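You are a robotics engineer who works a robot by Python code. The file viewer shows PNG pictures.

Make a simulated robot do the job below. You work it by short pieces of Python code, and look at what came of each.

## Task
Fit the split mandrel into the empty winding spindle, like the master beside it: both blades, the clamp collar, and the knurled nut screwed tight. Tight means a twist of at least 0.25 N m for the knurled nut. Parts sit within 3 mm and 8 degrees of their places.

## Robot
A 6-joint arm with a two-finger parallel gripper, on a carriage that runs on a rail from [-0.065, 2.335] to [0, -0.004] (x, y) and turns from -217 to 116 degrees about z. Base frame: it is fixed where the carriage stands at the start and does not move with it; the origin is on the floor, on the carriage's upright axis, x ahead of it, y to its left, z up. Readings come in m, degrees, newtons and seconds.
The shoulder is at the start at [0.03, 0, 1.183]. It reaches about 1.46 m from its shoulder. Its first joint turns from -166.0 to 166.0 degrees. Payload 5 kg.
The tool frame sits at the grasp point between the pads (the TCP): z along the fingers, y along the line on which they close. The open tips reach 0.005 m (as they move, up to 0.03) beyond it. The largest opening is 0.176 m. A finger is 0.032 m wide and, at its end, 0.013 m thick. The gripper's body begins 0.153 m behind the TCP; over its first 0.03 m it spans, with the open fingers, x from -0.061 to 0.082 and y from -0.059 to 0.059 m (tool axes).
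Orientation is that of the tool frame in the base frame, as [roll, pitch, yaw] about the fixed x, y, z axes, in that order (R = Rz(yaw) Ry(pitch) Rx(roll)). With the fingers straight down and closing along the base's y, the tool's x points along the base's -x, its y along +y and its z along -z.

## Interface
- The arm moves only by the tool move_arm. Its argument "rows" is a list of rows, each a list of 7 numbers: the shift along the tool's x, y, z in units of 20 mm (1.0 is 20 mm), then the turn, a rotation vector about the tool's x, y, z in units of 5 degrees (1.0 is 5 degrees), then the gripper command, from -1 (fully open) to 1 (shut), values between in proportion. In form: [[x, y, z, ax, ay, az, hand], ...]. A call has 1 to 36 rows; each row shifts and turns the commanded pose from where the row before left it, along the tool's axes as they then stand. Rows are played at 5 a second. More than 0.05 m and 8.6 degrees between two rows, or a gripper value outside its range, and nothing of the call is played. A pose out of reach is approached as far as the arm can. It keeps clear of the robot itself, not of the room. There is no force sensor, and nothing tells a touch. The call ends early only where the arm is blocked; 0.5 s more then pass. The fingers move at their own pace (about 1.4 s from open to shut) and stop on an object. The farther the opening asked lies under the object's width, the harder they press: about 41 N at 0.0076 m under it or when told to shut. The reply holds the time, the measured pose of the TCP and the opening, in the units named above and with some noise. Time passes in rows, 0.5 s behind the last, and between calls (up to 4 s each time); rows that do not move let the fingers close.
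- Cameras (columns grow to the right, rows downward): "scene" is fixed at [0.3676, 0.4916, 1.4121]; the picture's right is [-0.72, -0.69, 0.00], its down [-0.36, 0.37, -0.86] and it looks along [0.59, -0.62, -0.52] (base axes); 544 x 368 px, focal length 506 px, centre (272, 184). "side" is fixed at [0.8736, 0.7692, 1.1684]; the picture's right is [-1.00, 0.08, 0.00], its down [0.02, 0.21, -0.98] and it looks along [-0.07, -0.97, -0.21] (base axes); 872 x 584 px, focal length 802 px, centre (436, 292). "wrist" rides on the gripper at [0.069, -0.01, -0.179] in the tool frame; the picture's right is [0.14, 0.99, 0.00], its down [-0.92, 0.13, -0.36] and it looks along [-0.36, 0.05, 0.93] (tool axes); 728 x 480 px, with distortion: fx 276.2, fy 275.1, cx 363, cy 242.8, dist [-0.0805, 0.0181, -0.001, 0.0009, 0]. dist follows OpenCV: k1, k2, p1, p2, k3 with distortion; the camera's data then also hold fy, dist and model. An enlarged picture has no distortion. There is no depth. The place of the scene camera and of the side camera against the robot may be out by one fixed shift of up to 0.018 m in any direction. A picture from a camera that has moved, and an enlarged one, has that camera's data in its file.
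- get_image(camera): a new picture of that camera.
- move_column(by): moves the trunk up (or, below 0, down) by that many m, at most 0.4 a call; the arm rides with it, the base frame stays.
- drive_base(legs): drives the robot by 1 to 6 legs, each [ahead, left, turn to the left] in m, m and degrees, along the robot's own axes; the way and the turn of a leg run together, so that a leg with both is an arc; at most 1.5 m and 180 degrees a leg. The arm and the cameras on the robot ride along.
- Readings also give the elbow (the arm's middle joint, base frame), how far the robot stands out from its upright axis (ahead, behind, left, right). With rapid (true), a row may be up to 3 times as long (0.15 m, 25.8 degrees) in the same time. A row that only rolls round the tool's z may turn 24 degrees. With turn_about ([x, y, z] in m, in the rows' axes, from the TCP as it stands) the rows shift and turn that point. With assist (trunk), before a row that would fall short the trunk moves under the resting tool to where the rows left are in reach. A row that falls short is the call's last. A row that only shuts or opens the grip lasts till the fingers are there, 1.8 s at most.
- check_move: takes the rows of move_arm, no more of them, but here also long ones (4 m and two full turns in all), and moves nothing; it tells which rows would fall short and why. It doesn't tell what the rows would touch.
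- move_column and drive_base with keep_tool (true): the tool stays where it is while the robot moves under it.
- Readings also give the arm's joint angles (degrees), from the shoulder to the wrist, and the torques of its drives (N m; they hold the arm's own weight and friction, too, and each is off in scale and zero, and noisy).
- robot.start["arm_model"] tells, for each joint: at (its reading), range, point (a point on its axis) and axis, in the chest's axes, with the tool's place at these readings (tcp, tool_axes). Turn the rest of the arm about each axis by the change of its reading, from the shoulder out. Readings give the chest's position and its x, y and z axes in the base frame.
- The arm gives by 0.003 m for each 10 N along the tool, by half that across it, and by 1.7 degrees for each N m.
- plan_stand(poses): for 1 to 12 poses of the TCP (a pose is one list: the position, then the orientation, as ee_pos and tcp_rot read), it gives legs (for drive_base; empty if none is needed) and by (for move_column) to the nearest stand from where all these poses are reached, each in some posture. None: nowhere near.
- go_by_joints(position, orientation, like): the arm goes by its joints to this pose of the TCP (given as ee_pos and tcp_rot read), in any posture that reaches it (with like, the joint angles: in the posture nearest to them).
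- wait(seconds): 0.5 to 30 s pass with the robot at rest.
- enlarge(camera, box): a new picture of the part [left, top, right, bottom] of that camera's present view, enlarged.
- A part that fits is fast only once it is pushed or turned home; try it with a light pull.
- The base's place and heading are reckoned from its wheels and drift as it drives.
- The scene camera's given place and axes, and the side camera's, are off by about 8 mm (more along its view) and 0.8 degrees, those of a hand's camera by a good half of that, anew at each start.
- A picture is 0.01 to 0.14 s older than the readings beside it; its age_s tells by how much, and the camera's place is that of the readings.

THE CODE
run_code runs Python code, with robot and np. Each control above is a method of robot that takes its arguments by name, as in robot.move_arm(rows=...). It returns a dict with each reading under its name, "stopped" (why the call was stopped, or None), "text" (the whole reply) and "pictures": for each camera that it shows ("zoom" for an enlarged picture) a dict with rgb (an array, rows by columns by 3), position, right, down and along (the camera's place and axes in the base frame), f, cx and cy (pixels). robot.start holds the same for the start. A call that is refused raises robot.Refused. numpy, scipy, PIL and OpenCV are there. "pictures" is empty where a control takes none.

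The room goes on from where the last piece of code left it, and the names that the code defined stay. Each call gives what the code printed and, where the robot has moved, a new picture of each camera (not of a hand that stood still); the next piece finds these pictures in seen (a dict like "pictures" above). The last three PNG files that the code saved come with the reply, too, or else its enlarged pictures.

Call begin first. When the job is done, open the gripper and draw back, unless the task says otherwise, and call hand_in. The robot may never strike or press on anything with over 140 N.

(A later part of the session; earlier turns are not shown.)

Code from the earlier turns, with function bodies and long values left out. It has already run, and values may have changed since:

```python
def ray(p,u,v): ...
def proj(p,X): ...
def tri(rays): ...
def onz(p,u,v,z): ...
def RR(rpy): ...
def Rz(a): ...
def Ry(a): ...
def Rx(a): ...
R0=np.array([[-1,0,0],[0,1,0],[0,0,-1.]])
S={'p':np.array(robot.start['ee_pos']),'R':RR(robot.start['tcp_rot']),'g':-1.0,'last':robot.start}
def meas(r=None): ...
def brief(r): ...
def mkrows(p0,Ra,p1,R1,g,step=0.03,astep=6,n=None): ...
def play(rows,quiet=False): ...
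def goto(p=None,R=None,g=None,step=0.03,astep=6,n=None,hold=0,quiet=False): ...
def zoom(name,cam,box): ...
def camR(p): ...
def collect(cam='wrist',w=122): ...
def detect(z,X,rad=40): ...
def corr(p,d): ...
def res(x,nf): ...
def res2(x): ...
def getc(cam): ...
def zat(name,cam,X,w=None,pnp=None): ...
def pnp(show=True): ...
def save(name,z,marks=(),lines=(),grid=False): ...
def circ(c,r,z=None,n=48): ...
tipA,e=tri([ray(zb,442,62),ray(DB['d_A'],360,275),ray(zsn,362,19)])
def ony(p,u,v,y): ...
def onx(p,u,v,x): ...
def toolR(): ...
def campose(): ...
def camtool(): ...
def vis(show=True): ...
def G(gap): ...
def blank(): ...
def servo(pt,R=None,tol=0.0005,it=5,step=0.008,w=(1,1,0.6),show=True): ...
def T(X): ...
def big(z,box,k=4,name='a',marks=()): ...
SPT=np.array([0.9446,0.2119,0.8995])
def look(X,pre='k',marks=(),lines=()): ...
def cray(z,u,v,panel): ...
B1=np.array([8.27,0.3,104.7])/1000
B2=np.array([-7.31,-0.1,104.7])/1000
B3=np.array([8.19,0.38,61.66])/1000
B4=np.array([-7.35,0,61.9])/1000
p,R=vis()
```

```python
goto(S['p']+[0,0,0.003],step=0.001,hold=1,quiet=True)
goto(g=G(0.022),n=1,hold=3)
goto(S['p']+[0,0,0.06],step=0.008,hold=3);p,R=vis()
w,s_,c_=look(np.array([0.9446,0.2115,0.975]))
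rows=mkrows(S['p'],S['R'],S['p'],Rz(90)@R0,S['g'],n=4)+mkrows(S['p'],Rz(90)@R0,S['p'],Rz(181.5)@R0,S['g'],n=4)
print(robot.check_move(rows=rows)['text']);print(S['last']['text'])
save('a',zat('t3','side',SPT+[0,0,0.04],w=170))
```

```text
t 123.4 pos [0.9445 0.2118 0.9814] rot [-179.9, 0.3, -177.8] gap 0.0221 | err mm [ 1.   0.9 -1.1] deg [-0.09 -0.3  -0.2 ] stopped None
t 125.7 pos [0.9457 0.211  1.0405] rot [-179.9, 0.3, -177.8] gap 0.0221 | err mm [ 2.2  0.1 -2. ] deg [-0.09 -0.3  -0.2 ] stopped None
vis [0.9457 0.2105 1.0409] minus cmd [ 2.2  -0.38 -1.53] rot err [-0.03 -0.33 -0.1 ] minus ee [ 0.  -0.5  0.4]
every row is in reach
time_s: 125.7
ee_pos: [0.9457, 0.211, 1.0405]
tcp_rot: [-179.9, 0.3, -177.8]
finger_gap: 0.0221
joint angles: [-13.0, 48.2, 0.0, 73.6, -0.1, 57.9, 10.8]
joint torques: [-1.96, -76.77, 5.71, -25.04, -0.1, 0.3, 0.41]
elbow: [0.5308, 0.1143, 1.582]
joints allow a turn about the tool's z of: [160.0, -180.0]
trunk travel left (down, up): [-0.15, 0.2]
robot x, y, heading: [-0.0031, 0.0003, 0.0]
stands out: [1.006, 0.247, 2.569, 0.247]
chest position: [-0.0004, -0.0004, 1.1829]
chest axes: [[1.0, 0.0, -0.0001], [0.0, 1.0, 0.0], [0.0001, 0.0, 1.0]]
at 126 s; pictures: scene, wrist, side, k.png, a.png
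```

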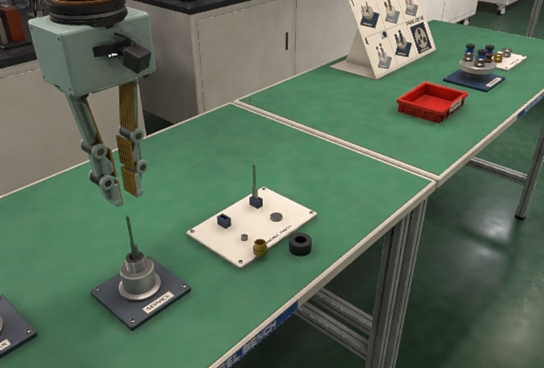

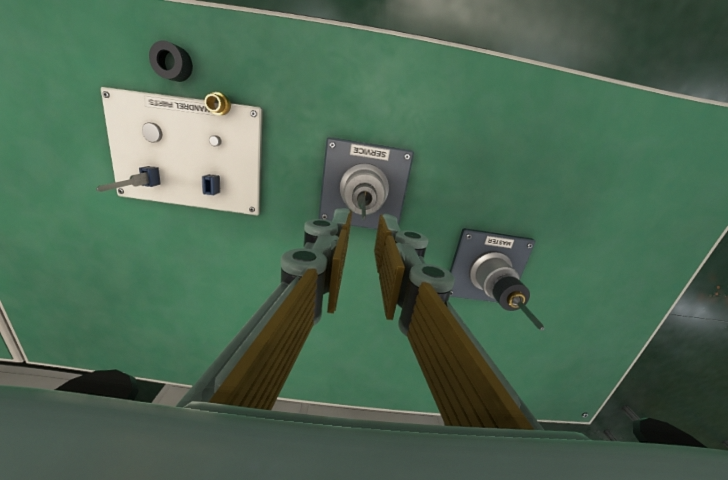

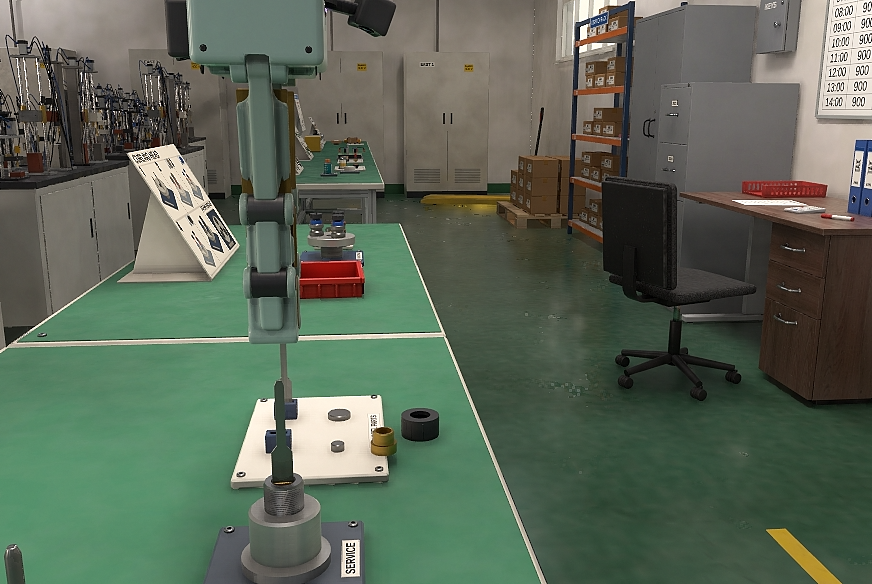

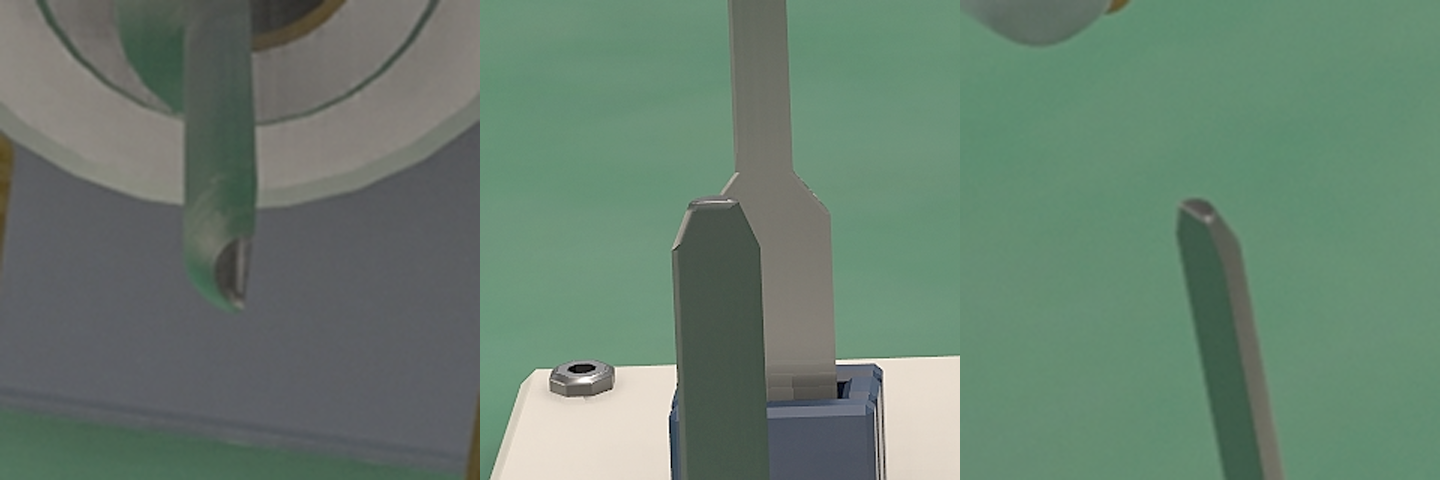

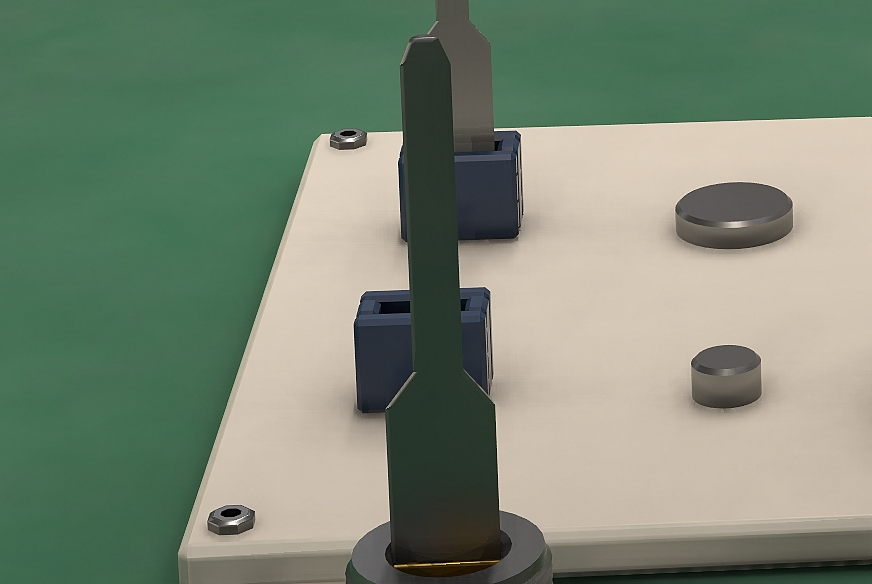

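```python
tip1,e=tri([cray(w,232,270,0),cray(s_,714,201,1),cray(c_,1199,209,2)]);print(tip1,e)
goto([0.976,-0.088,1.03],Rz(1.5)@R0,g=G(0.022),hold=1)
goto([0.9765,-0.0885,0.975],step=0.012,hold=3);vis()
w,s_,c_=look(tipA,marks=[tipA])
```

```text
[0.9451 0.2111 0.9783] [9.031518024959102e-05, 8.164494591560575e-05, 0.00013153071205102273]
t 128.5 pos [ 0.9777 -0.0891  1.0306] rot [179.9, 0.1, -178.6] gap 0.0221 | err mm [ 1.7 -1.1  0.6] deg [ 0.1 -0.1 -0.1] stopped None
t 130.1 pos [ 0.9762 -0.0888  0.9748] rot [-180.0, 0.2, -178.6] gap 0.0221 | err mm [-0.3 -0.3 -0.2] deg [ 0.01 -0.2  -0.1 ] stopped None
vis [ 0.976  -0.0882  0.9753] minus cmd [-0.45  0.26  0.32] rot err [-0.05 -0.22 -0.08] minus ee [-0.2  0.6  0.5]
at 130 s; pictures: scene, wrist, side, k.png
```

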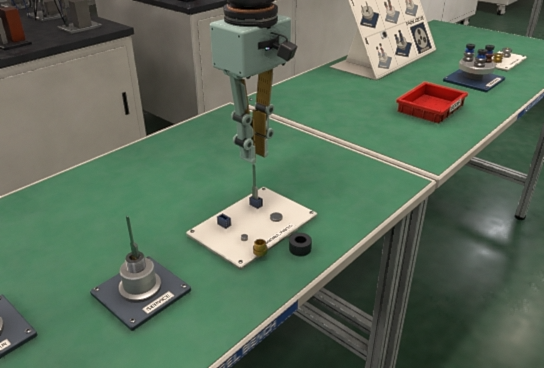

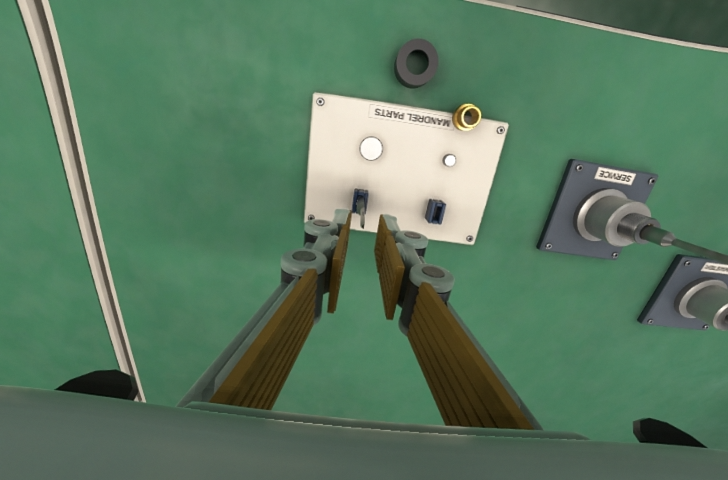

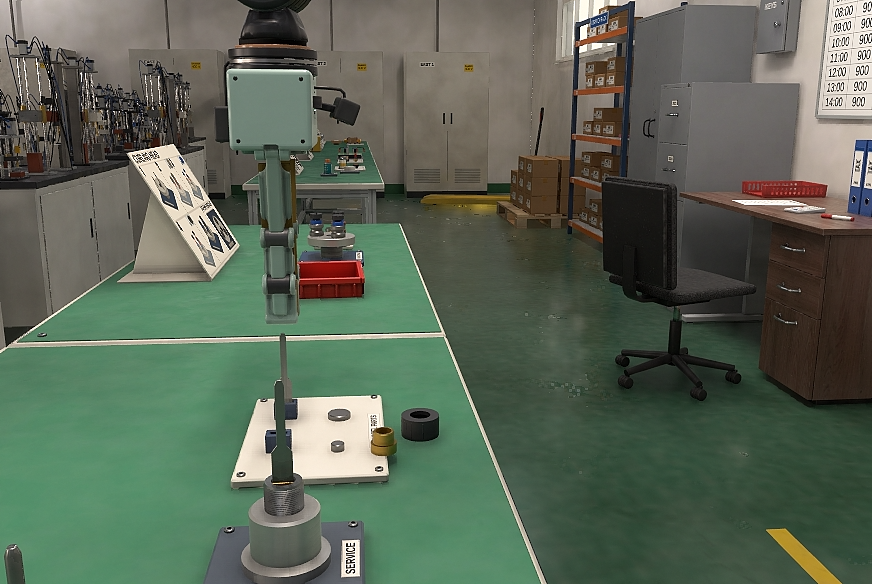

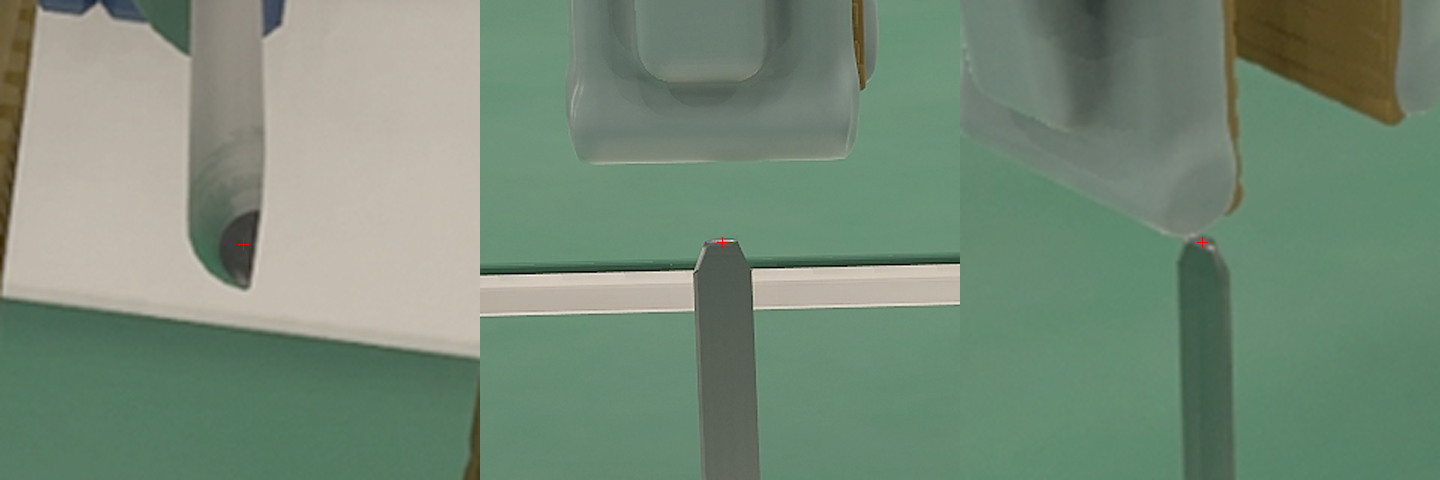

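```python
servo([0.9776,-0.0888,0.9447])
goto(g=G(0.010),n=1,hold=2)
goto(g=1.0,n=1,hold=4);p,R=vis();print('tip in tool',R.T@(tipA-p)*1000)
save('a',zat('g2s','side',tipA-[0,0,0.03]))
goto(S['p']+[0,0,0.03],step=0.003,hold=1)
goto(S['p']+[0,0,0.07],step=0.01,hold=3);p,R=vis()
save('b',zat('g3s','side',p-[0,0,0.07]))
```

```text
servo 0 err [ 1.36 -1.36 -0.79]
 servo 1 err [0.04 0.13 0.23]
t 133.5 pos [ 0.979  -0.0894  0.9442] rot [-180.0, 0.2, -178.6] gap 0.0098 | err mm [ 2.  -1.4 -0.8] deg [ 0.01 -0.2  -0.1 ] stopped None
t 135.1 pos [ 0.979  -0.0894  0.9441] rot [-180.0, 0.2, -178.6] gap 0.003 | err mm [ 2.  -1.4 -0.9] deg [ 0.01 -0.2  -0.1 ] stopped None
vis [ 0.9776 -0.0887  0.9448] minus cmd [ 0.67 -0.72 -0.22] rot err [-0.06 -0.22 -0.08] minus ee [-1.4  0.7  0.7]
tip in tool [ 0.0709  0.523  14.6532]
t 137.4 pos [ 0.9781 -0.0888  0.9734] rot [-180.0, 0.2, -178.6] gap 0.003 | err mm [ 1.1 -0.8 -1.6] deg [ 0.01 -0.2  -0.1 ] stopped None
t 139.5 pos [ 0.9793 -0.0882  1.0444] rot [-180.0, 0.2, -178.6] gap 0.003 | err mm [ 2.3 -0.2 -0.6] deg [ 0.01 -0.2  -0.1 ] stopped None
vis [ 0.9785 -0.0889  1.0449] minus cmd [ 1.58 -0.95 -0.11] rot err [-0.06 -0.23 -0.08] minus ee [-0.8 -0.7  0.5]
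at 140 s; pictures: scene, wrist, side, a.png, b.png
```

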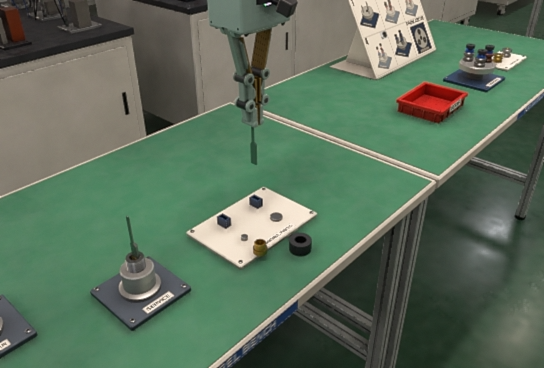

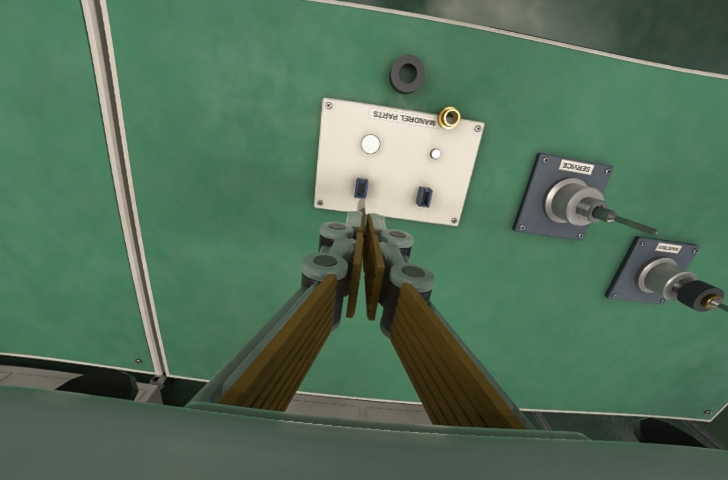

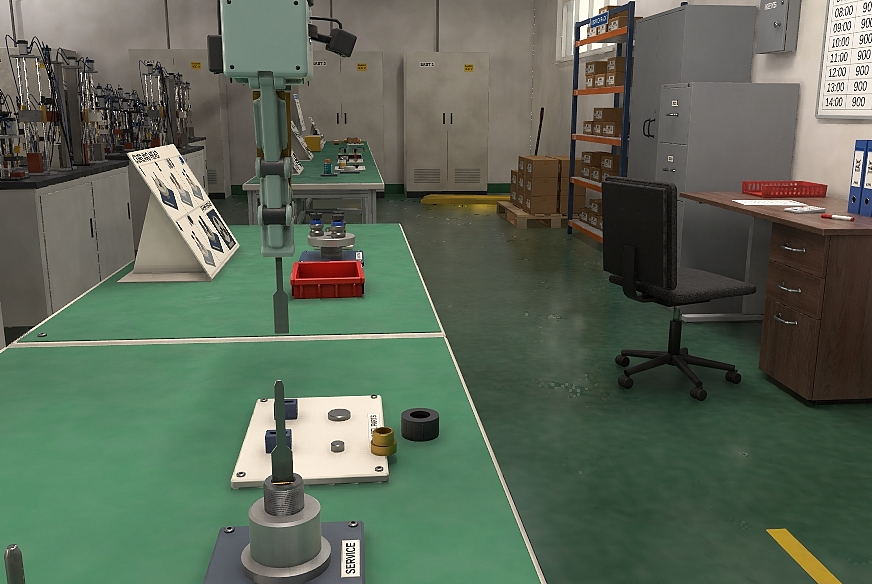

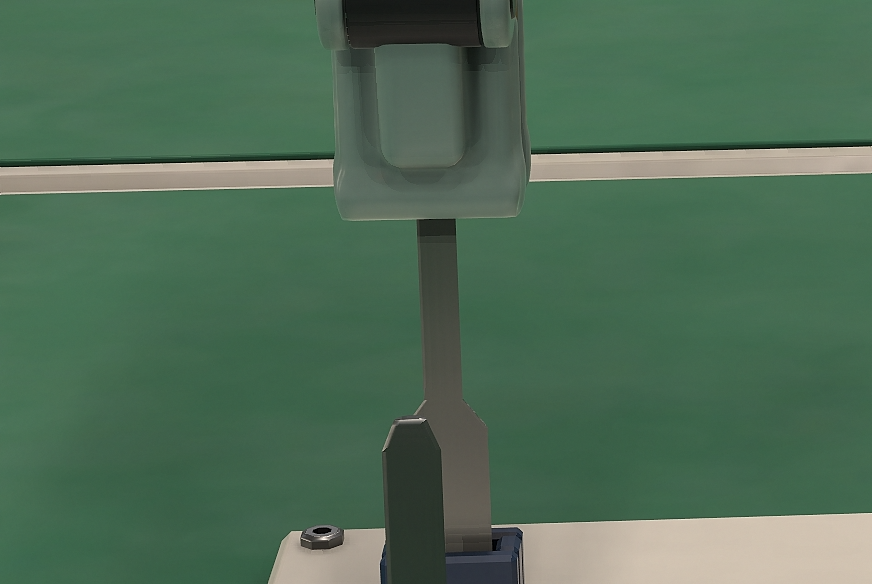

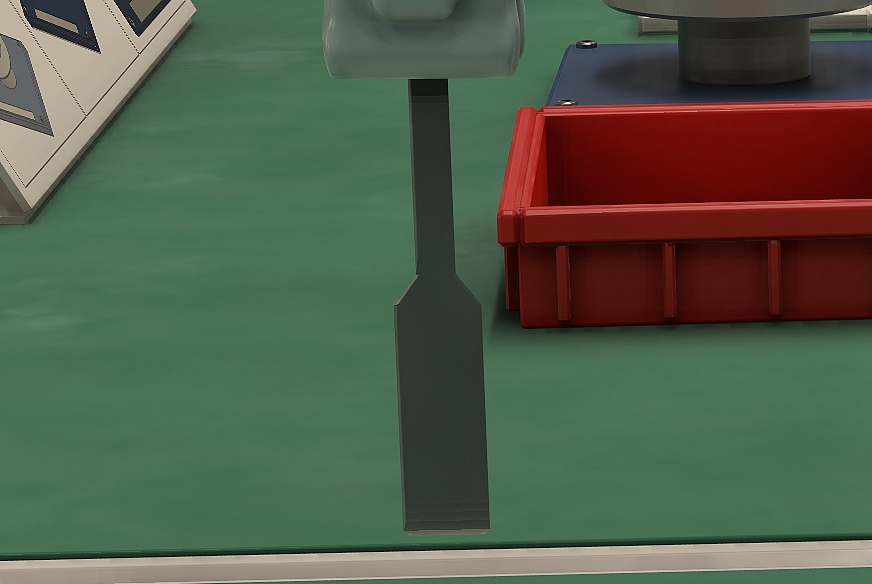

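```python
dz=np.array([0,0,0.00935])
C=[b+dz for b in (B1,B2,B3,B4)]
w,s_,c_=look(p+R@np.array([0,0,0.10]),marks=[p+R@b for b in C]);pA,RA=p,R;LA=(w,s_,c_)
goto([0.978,-0.088,1.125],step=0.015,quiet=True)
goto([0.944,0.235,1.125],Rz(90)@R0,step=0.015,astep=5,hold=3);p,R=vis()
save('a',zat('e90','side',p-[0,0,0.07],w=160),marks=[p+R@b for b in C]);p90,R90=p,R
goto([0.944,0.235,1.125],Rz(181.5)@R0,astep=5,hold=3);p,R=vis();print(S['last']['text'])
```

```text
t 146.2 pos [0.945  0.2334 1.1265] rot [-179.9, 0.1, -90.4] gap 0.003 | err mm [ 1.  -1.6  1.5] deg [ 0.1 -0.1 -0.4] stopped None
vis [0.9447 0.2328 1.1259] minus cmd [ 0.73 -2.2   0.9 ] rot err [ 0.1  -0.02 -0.34] minus ee [-0.3 -0.6 -0.6]
t 150.7 pos [0.945  0.2346 1.1248] rot [179.9, 0.0, 1.2] gap 0.003 | err mm [ 1.  -0.4 -0.2] deg [-0.1 -0.  -0.3] stopped None
vis [0.9458 0.2332 1.1245] minus cmd [ 1.79 -1.77 -0.48] rot err [-0.17 -0.07 -0.24] minus ee [ 0.8 -1.4 -0.3]
time_s: 150.7
ee_pos: [0.945, 0.2346, 1.1248]
tcp_rot: [179.9, 0.0, 1.2]
finger_gap: 0.003
joint angles: [-14.4, 45.7, 0.0, 68.0, -0.1, 66.4, -166.8]
joint torques: [-1.47, -76.95, 5.11, -26.68, -0.16, 0.34, 0.39]
elbow: [0.5115, 0.1257, 1.6023]
joints allow a turn about the tool's z of: [340.0, 0.0]
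trunk travel left (down, up): [-0.15, 0.2]
robot x, y, heading: [-0.0031, 0.0003, 0.0]
stands out: [1.035, 0.247, 2.569, 0.247]
chest position: [-0.0005, -0.0004, 1.1829]
chest axes: [[1.0, 0.0, 0.0], [0.0, 1.0, 0.0], [0.0, 0.0, 1.0]]
at 151 s; pictures: scene, wrist, side, k.png, a.png
```

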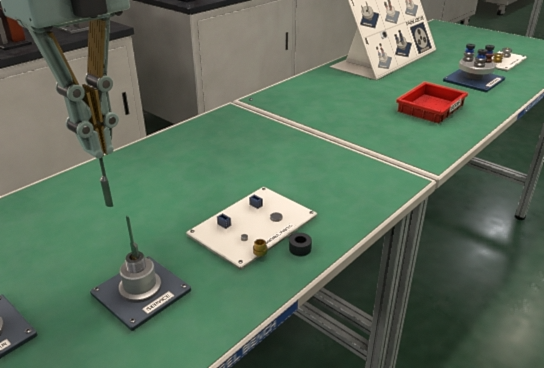

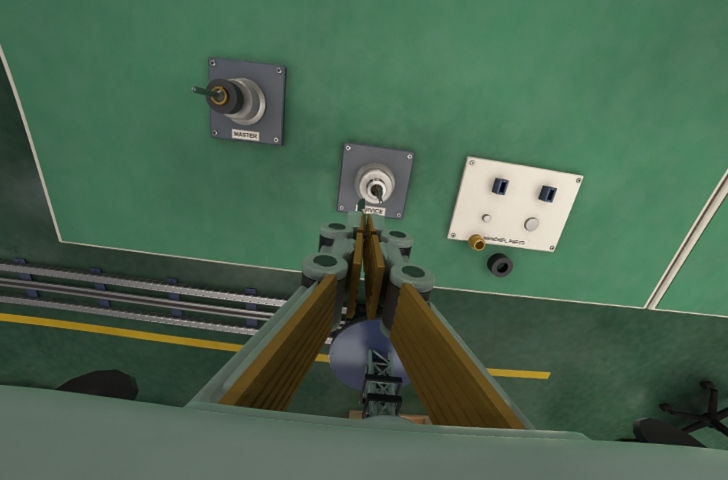

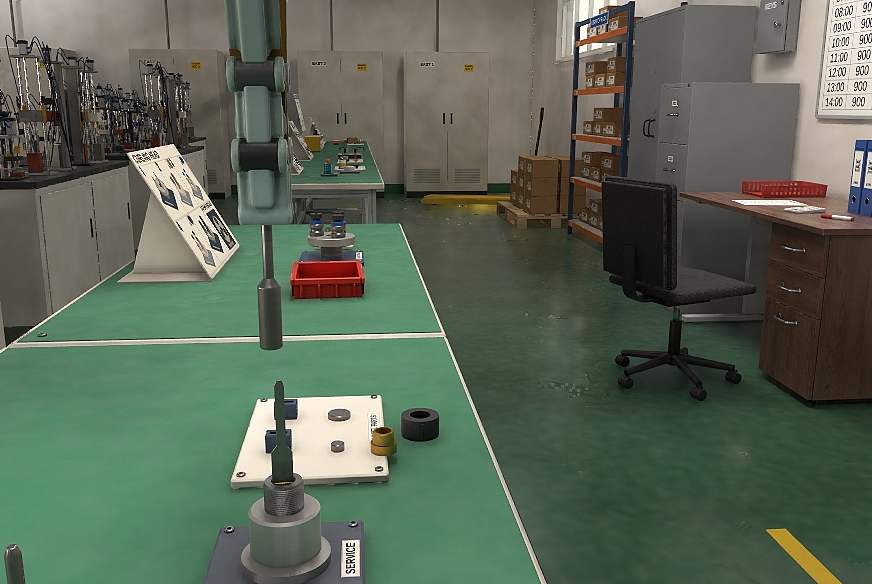

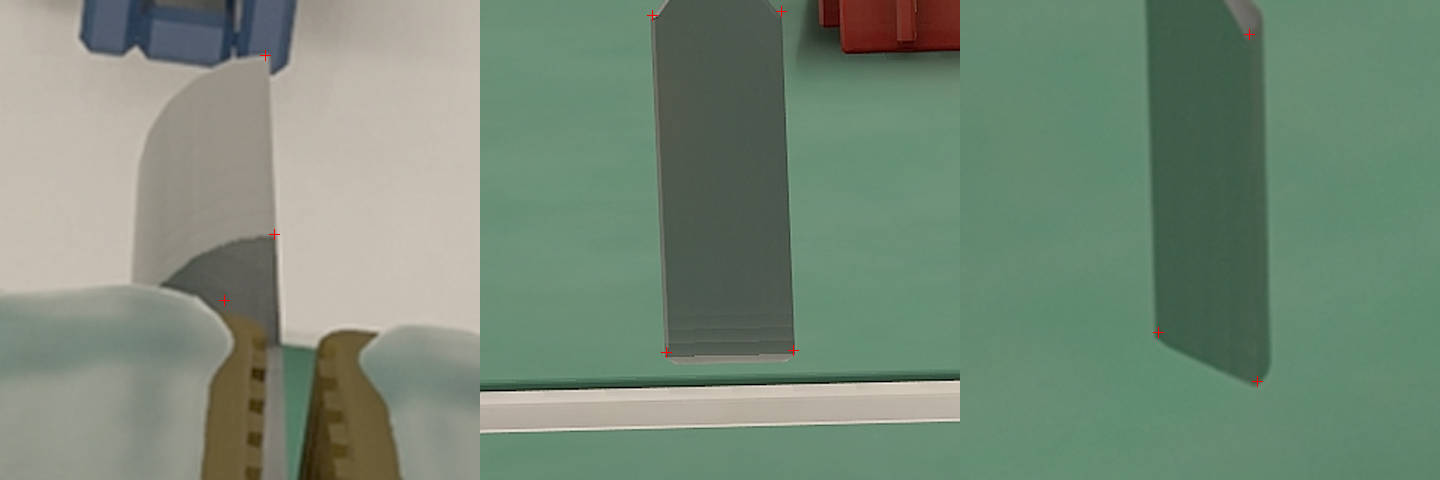

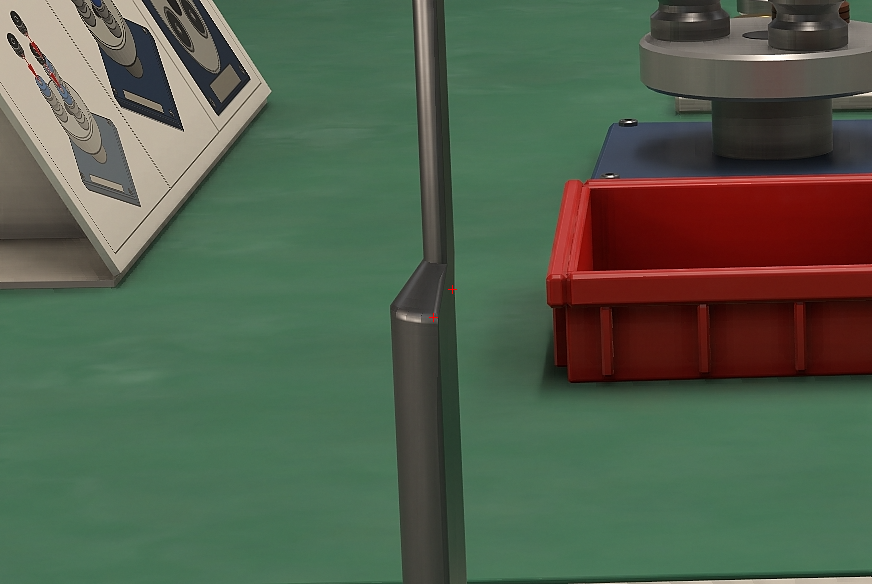

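```python
C=[b+[0,0.0001,0.0004] for b in C]
goto([0.9425,0.230,1.06],Rz(182.4)@R0,step=0.012,hold=2);vis()
servo([0.9441,0.222,1.0195],step=0.006,it=1)
servo([0.9441,0.2150,1.0185],step=0.002,it=1)
servo([0.9441,0.2138,1.0175],step=0.002,it=3,tol=0.00045)
p,R=vis();print(p+R@C[0],p+R@C[1])
w,s_,c_=look(SPT+[0,0,0.003],marks=[p+R@C[0],p+R@C[1]])
save('a',zat('t3','scene',SPT+[0,0,0.055],w=130))
```

```text
t 152.4 pos [0.9445 0.2305 1.0603] rot [179.9, 0.0, 2.2] gap 0.003 | err mm [2.  0.5 0.3] deg [-0.1 -0.  -0.2] stopped None
vis [0.9448 0.2292 1.0604] minus cmd [ 2.34 -0.83  0.37] rot err [-0.17  0.03 -0.15] minus ee [ 0.3 -1.3  0.1]
 servo 0 err [-0.33 -0.46  0.26]
 servo 0 err [ 0.58  0.36 -0.53]
 servo 0 err [-0.13 -0.47  0.41]
 servo 1 err [-0.87  0.24 -0.74]
 servo 2 err [-0.17  0.83  0.19]
vis [0.944  0.2146 1.0177] minus cmd [ 1.64 -0.28  0.08] rot err [-0.16  0.03 -0.15] minus ee [-0.2 -1.6 -0.5]
[0.9522 0.2143 0.9033] [0.9366 0.214  0.9033]
at 159 s; pictures: scene, wrist, side, k.png, a.png
```

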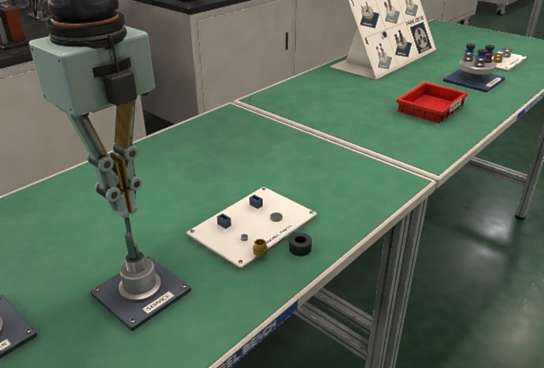

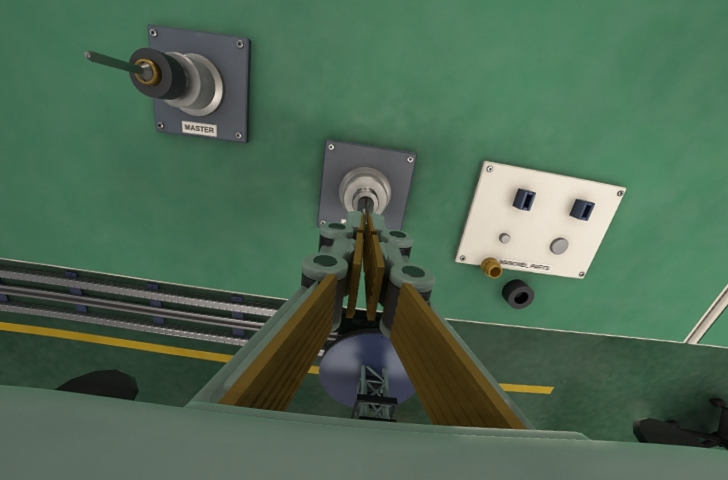

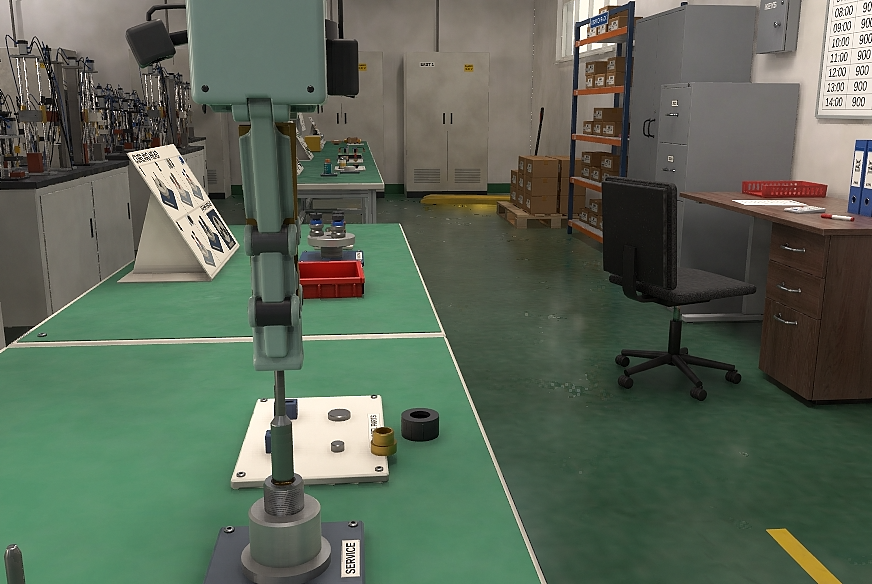

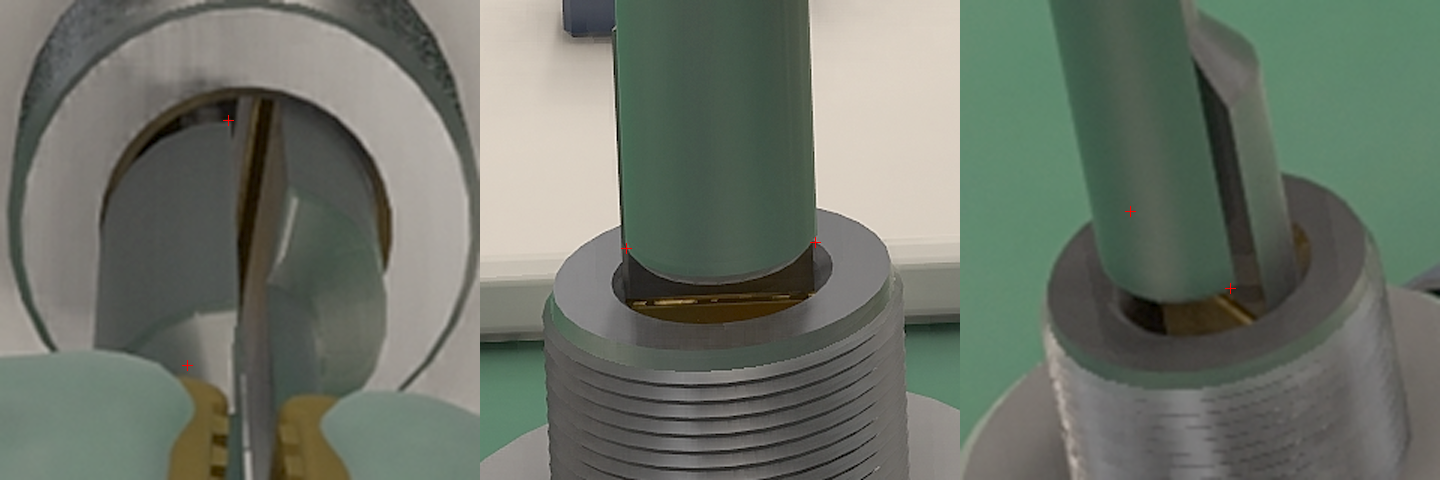

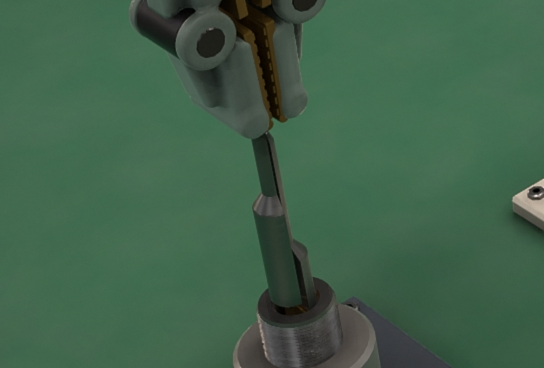

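```python
def tq(): return S['last']['joint torques']
goto(S['p']+[0.0001,-0.0008,-0.0018],hold=3,quiet=True);p,R=vis();print(p+R@C[0],p+R@C[1],tq())
ey=0.2133-((p+R@C[0])[1]+(p+R@C[1])[1])/2;print(ey)
goto(S['p']+[0,np.clip(ey*0.6,-0.0006,0.0006),-0.0025],step=0.001,hold=3,quiet=True);p,R=vis();print(p+R@C[0],p+R@C[1],tq())
goto(S['p']+[0,0,-0.003],step=0.001,hold=3,quiet=True);p,R=vis();print(p+R@C[0],p+R@C[1],tq())
w,s_,c_=look(SPT+[0,0,0.003],marks=[p+R@C[0],p+R@C[1]])
save('a',zat('t','side',SPT+[0,0,0.055],w=170),marks=[p+R@b for b in C])
```

```text
vis [0.9447 0.2139 1.0167] minus cmd [ 2.24 -0.19  0.84] rot err [-0.16  0.05 -0.15] minus ee [ 1.2 -1.3 -0.7]
[0.9528 0.2135 0.9022] [0.9373 0.2133 0.9022] [-1.14, -77.81, 5.5, -25.17, -0.11, 0.43, 0.33]
-0.00013605616746698024
vis [0.944  0.2134 1.0142] minus cmd [ 1.58 -0.68  0.83] rot err [-0.18  0.01 -0.15] minus ee [ 0.3 -1.4  0.1]
[0.9522 0.2129 0.8997] [0.9367 0.2127 0.8997] [-1.34, -78.38, 5.56, -24.58, -0.13, 0.21, 0.34]
vis [0.9444 0.2124 1.011 ] minus cmd [ 1.98 -1.61  0.65] rot err [-0.08  0.04 -0.15] minus ee [ 0.3 -0.3  0.2]
[0.9526 0.2122 0.8965] [0.937  0.212  0.8965] [-0.83, -78.24, 5.53, -24.49, -0.46, 0.2, 0.33]
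at 162 s; pictures: scene, wrist, side, k.png, a.png
```

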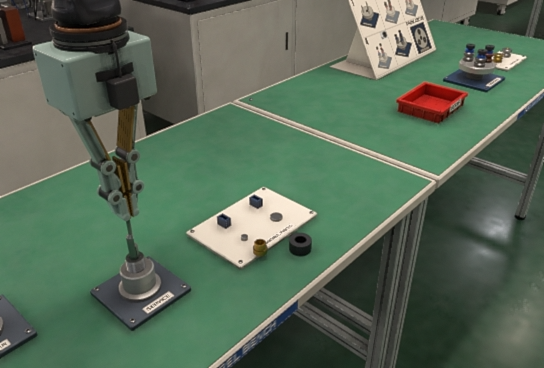

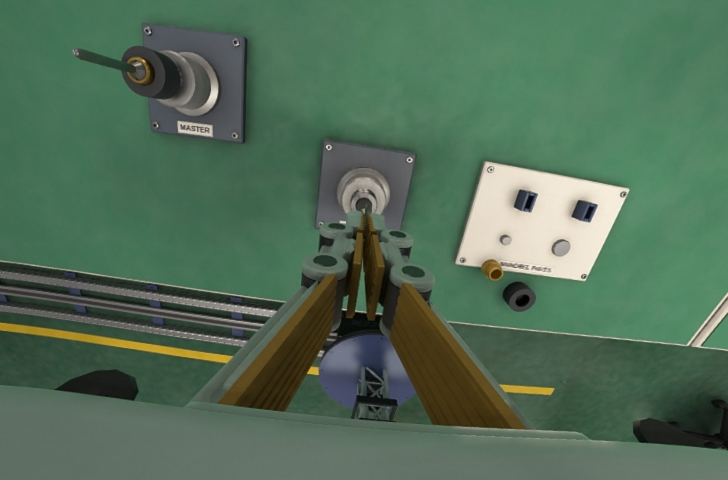

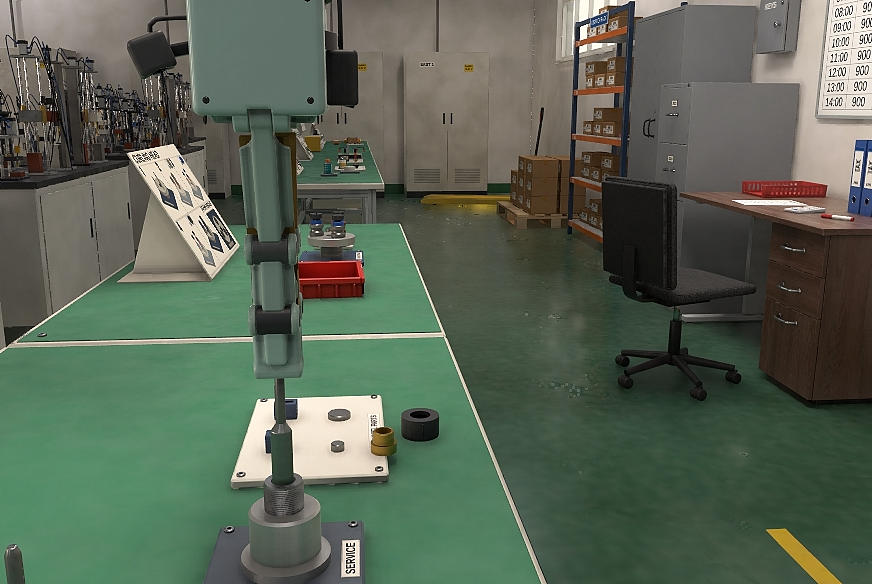

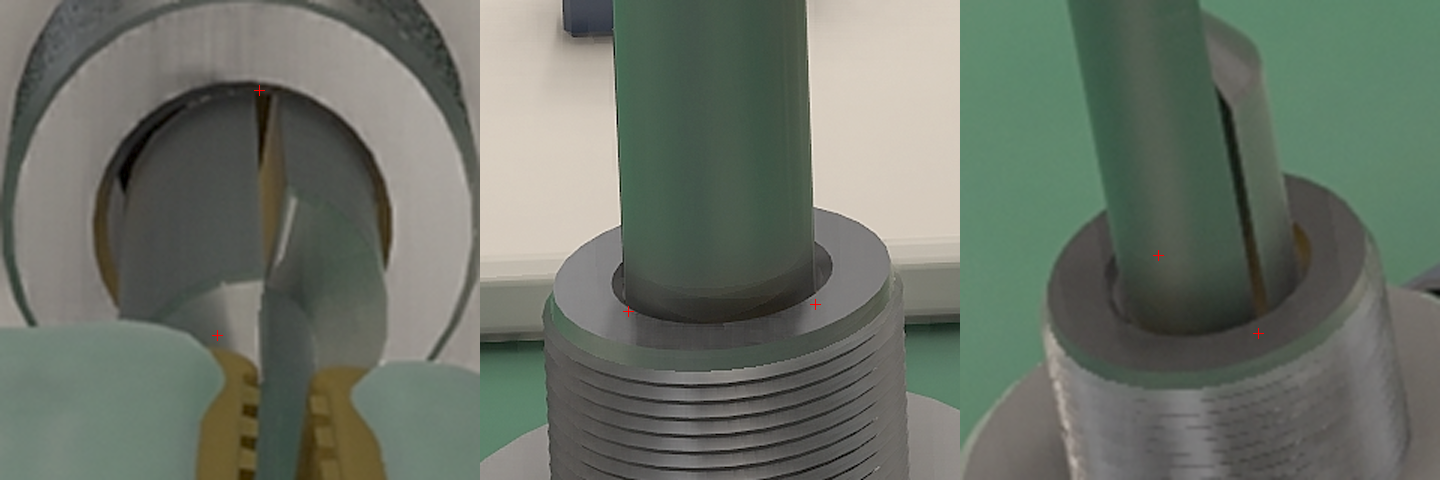

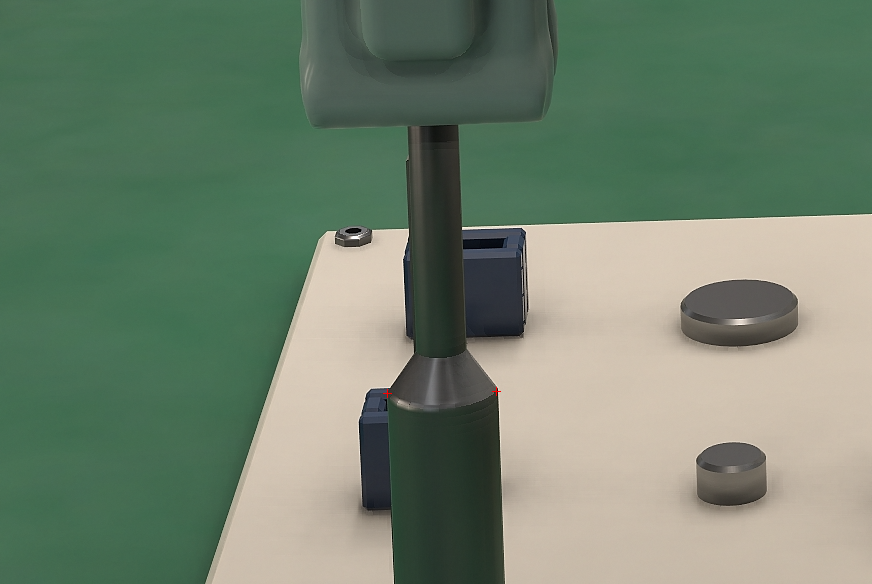

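```python
goto(S['p']+[-0.0002,0.0010,-0.0015],hold=3,quiet=True);p,R=vis();print(p+R@C[0],p+R@C[1],tq())
goto(S['p']+[0,0,1.0057-p[2]],step=0.001,hold=3,quiet=True);p,R=vis();print(p+R@C[0],p+R@C[1],tq())
w,s_,c_=look(SPT+[0,0,0.003],marks=[p+R@C[0],p+R@C[1]])
save('a',zat('t','side',SPT+[0,0,0.055],w=170),marks=[p+R@b for b in C])
save('b',zat('t3','scene',SPT+[0,0,0.055]))
```

```text
vis [0.9436 0.2131 1.0098] minus cmd [ 1.43 -1.91  0.96] rot err [-0.17 -0.01 -0.15] minus ee [ 1.4 -0.6  1.1]
[0.9519 0.2127 0.8953] [0.9363 0.2125 0.8953] [-0.96, -78.27, 5.74, -24.69, -0.02, 0.26, 0.29]
vis [0.9437 0.2143 1.0057] minus cmd [ 1.52 -0.75  0.92] rot err [-0.25 -0.03 -0.15] minus ee [ 0.5 -0.2  0.1]
[0.9521 0.2137 0.8912] [0.9365 0.2135 0.8912] [-1.54, -78.26, 5.46, -23.97, 0.27, 0.27, 0.31]
at 165 s; pictures: scene, wrist, side, k.png, a.png, b.png
```

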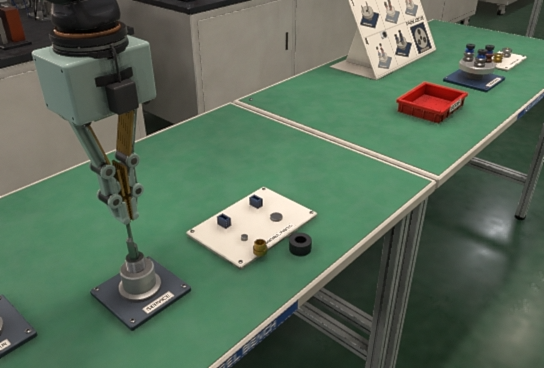

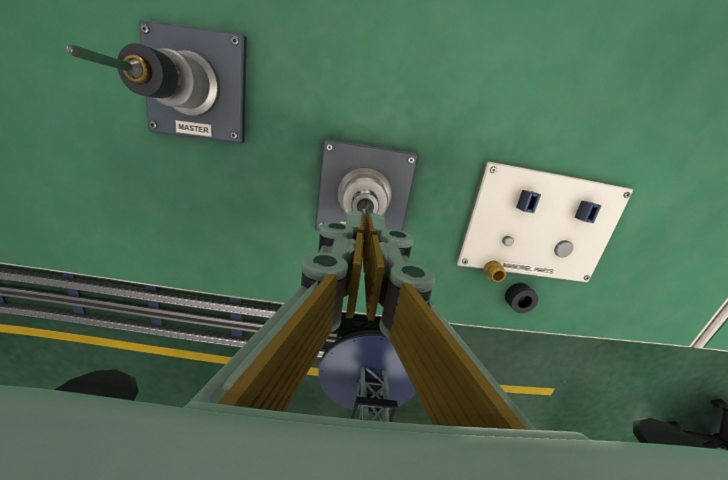

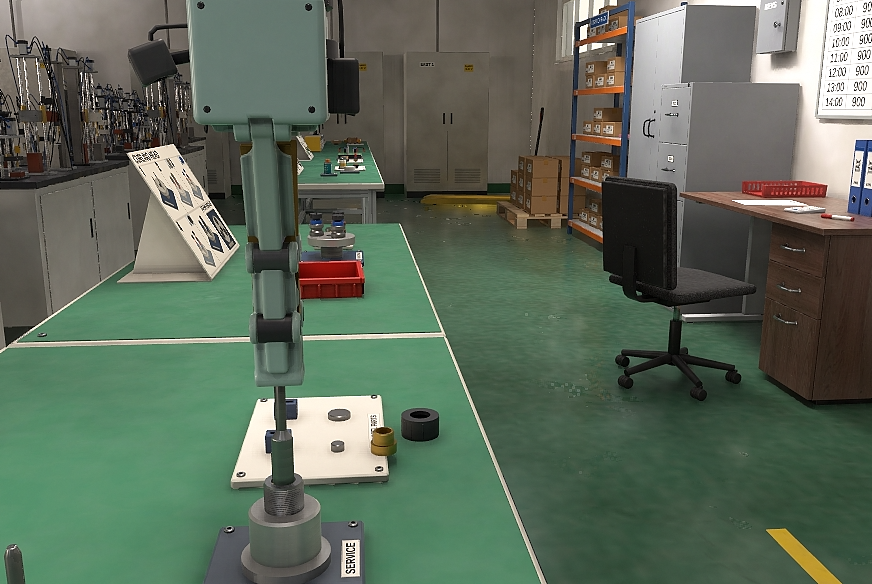

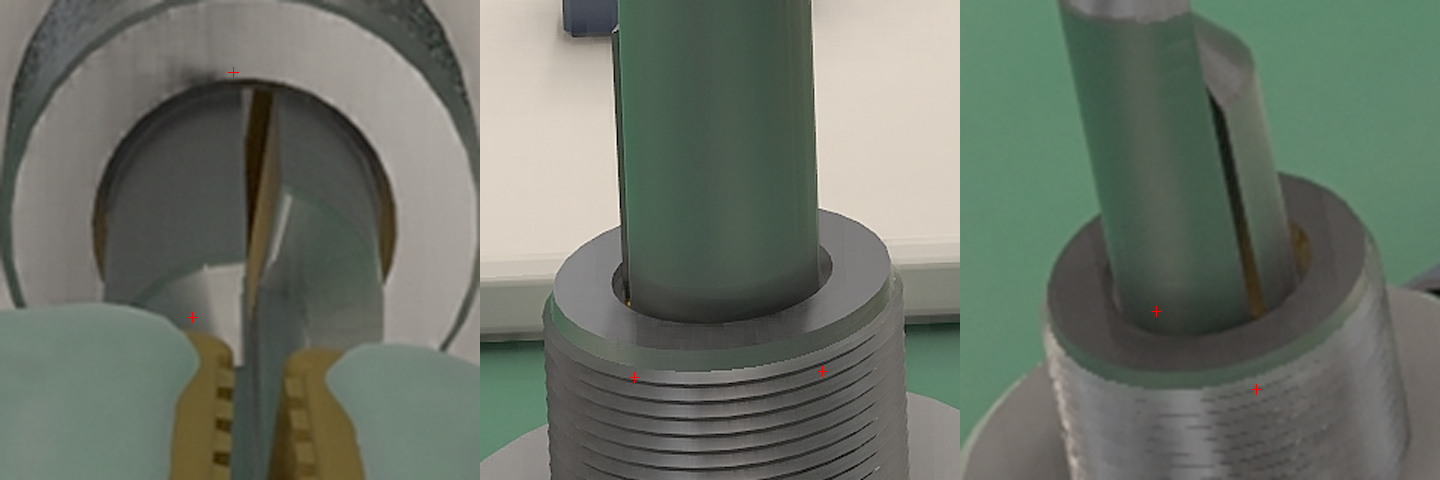

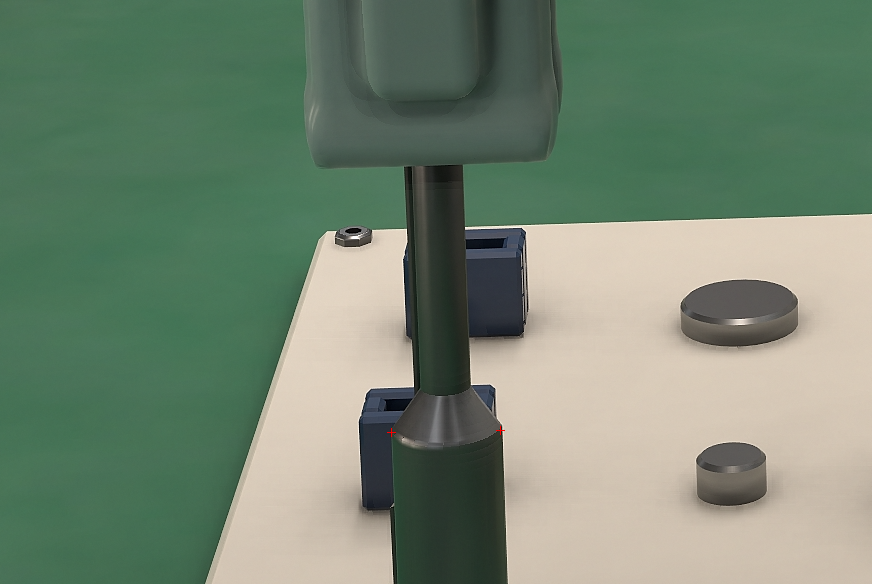

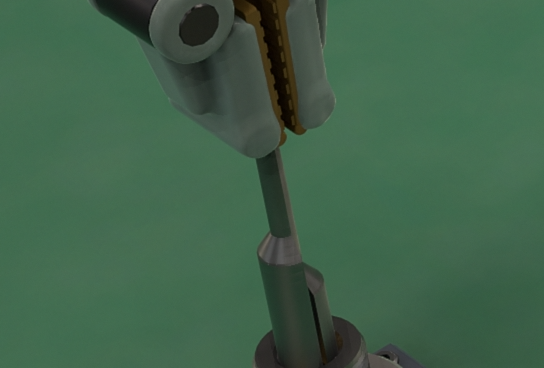

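```python
goto(g=G(0.008),n=1,hold=4);p,R=vis();print(tq())
save('a',zat('t','side',SPT+[0,0,0.045],w=170))
save('b',zat('t3','scene',SPT+[0,0,0.045]))
```

```text
t 166.0 pos [0.9431 0.2145 1.0054] rot [179.8, 0.0, 2.2] gap 0.008 | err mm [ 0.9 -0.5  0.7] deg [-0.2  -0.01 -0.2 ] stopped None
vis [0.9437 0.2143 1.0055] minus cmd [ 1.53 -0.77  0.78] rot err [-0.25 -0.01 -0.15] minus ee [ 0.6 -0.2  0.1]
[-1.5, -78.56, 5.63, -24.32, 0.01, 0.21, 0.32]
at 166 s; pictures: scene, wrist, side, a.png, b.png
```

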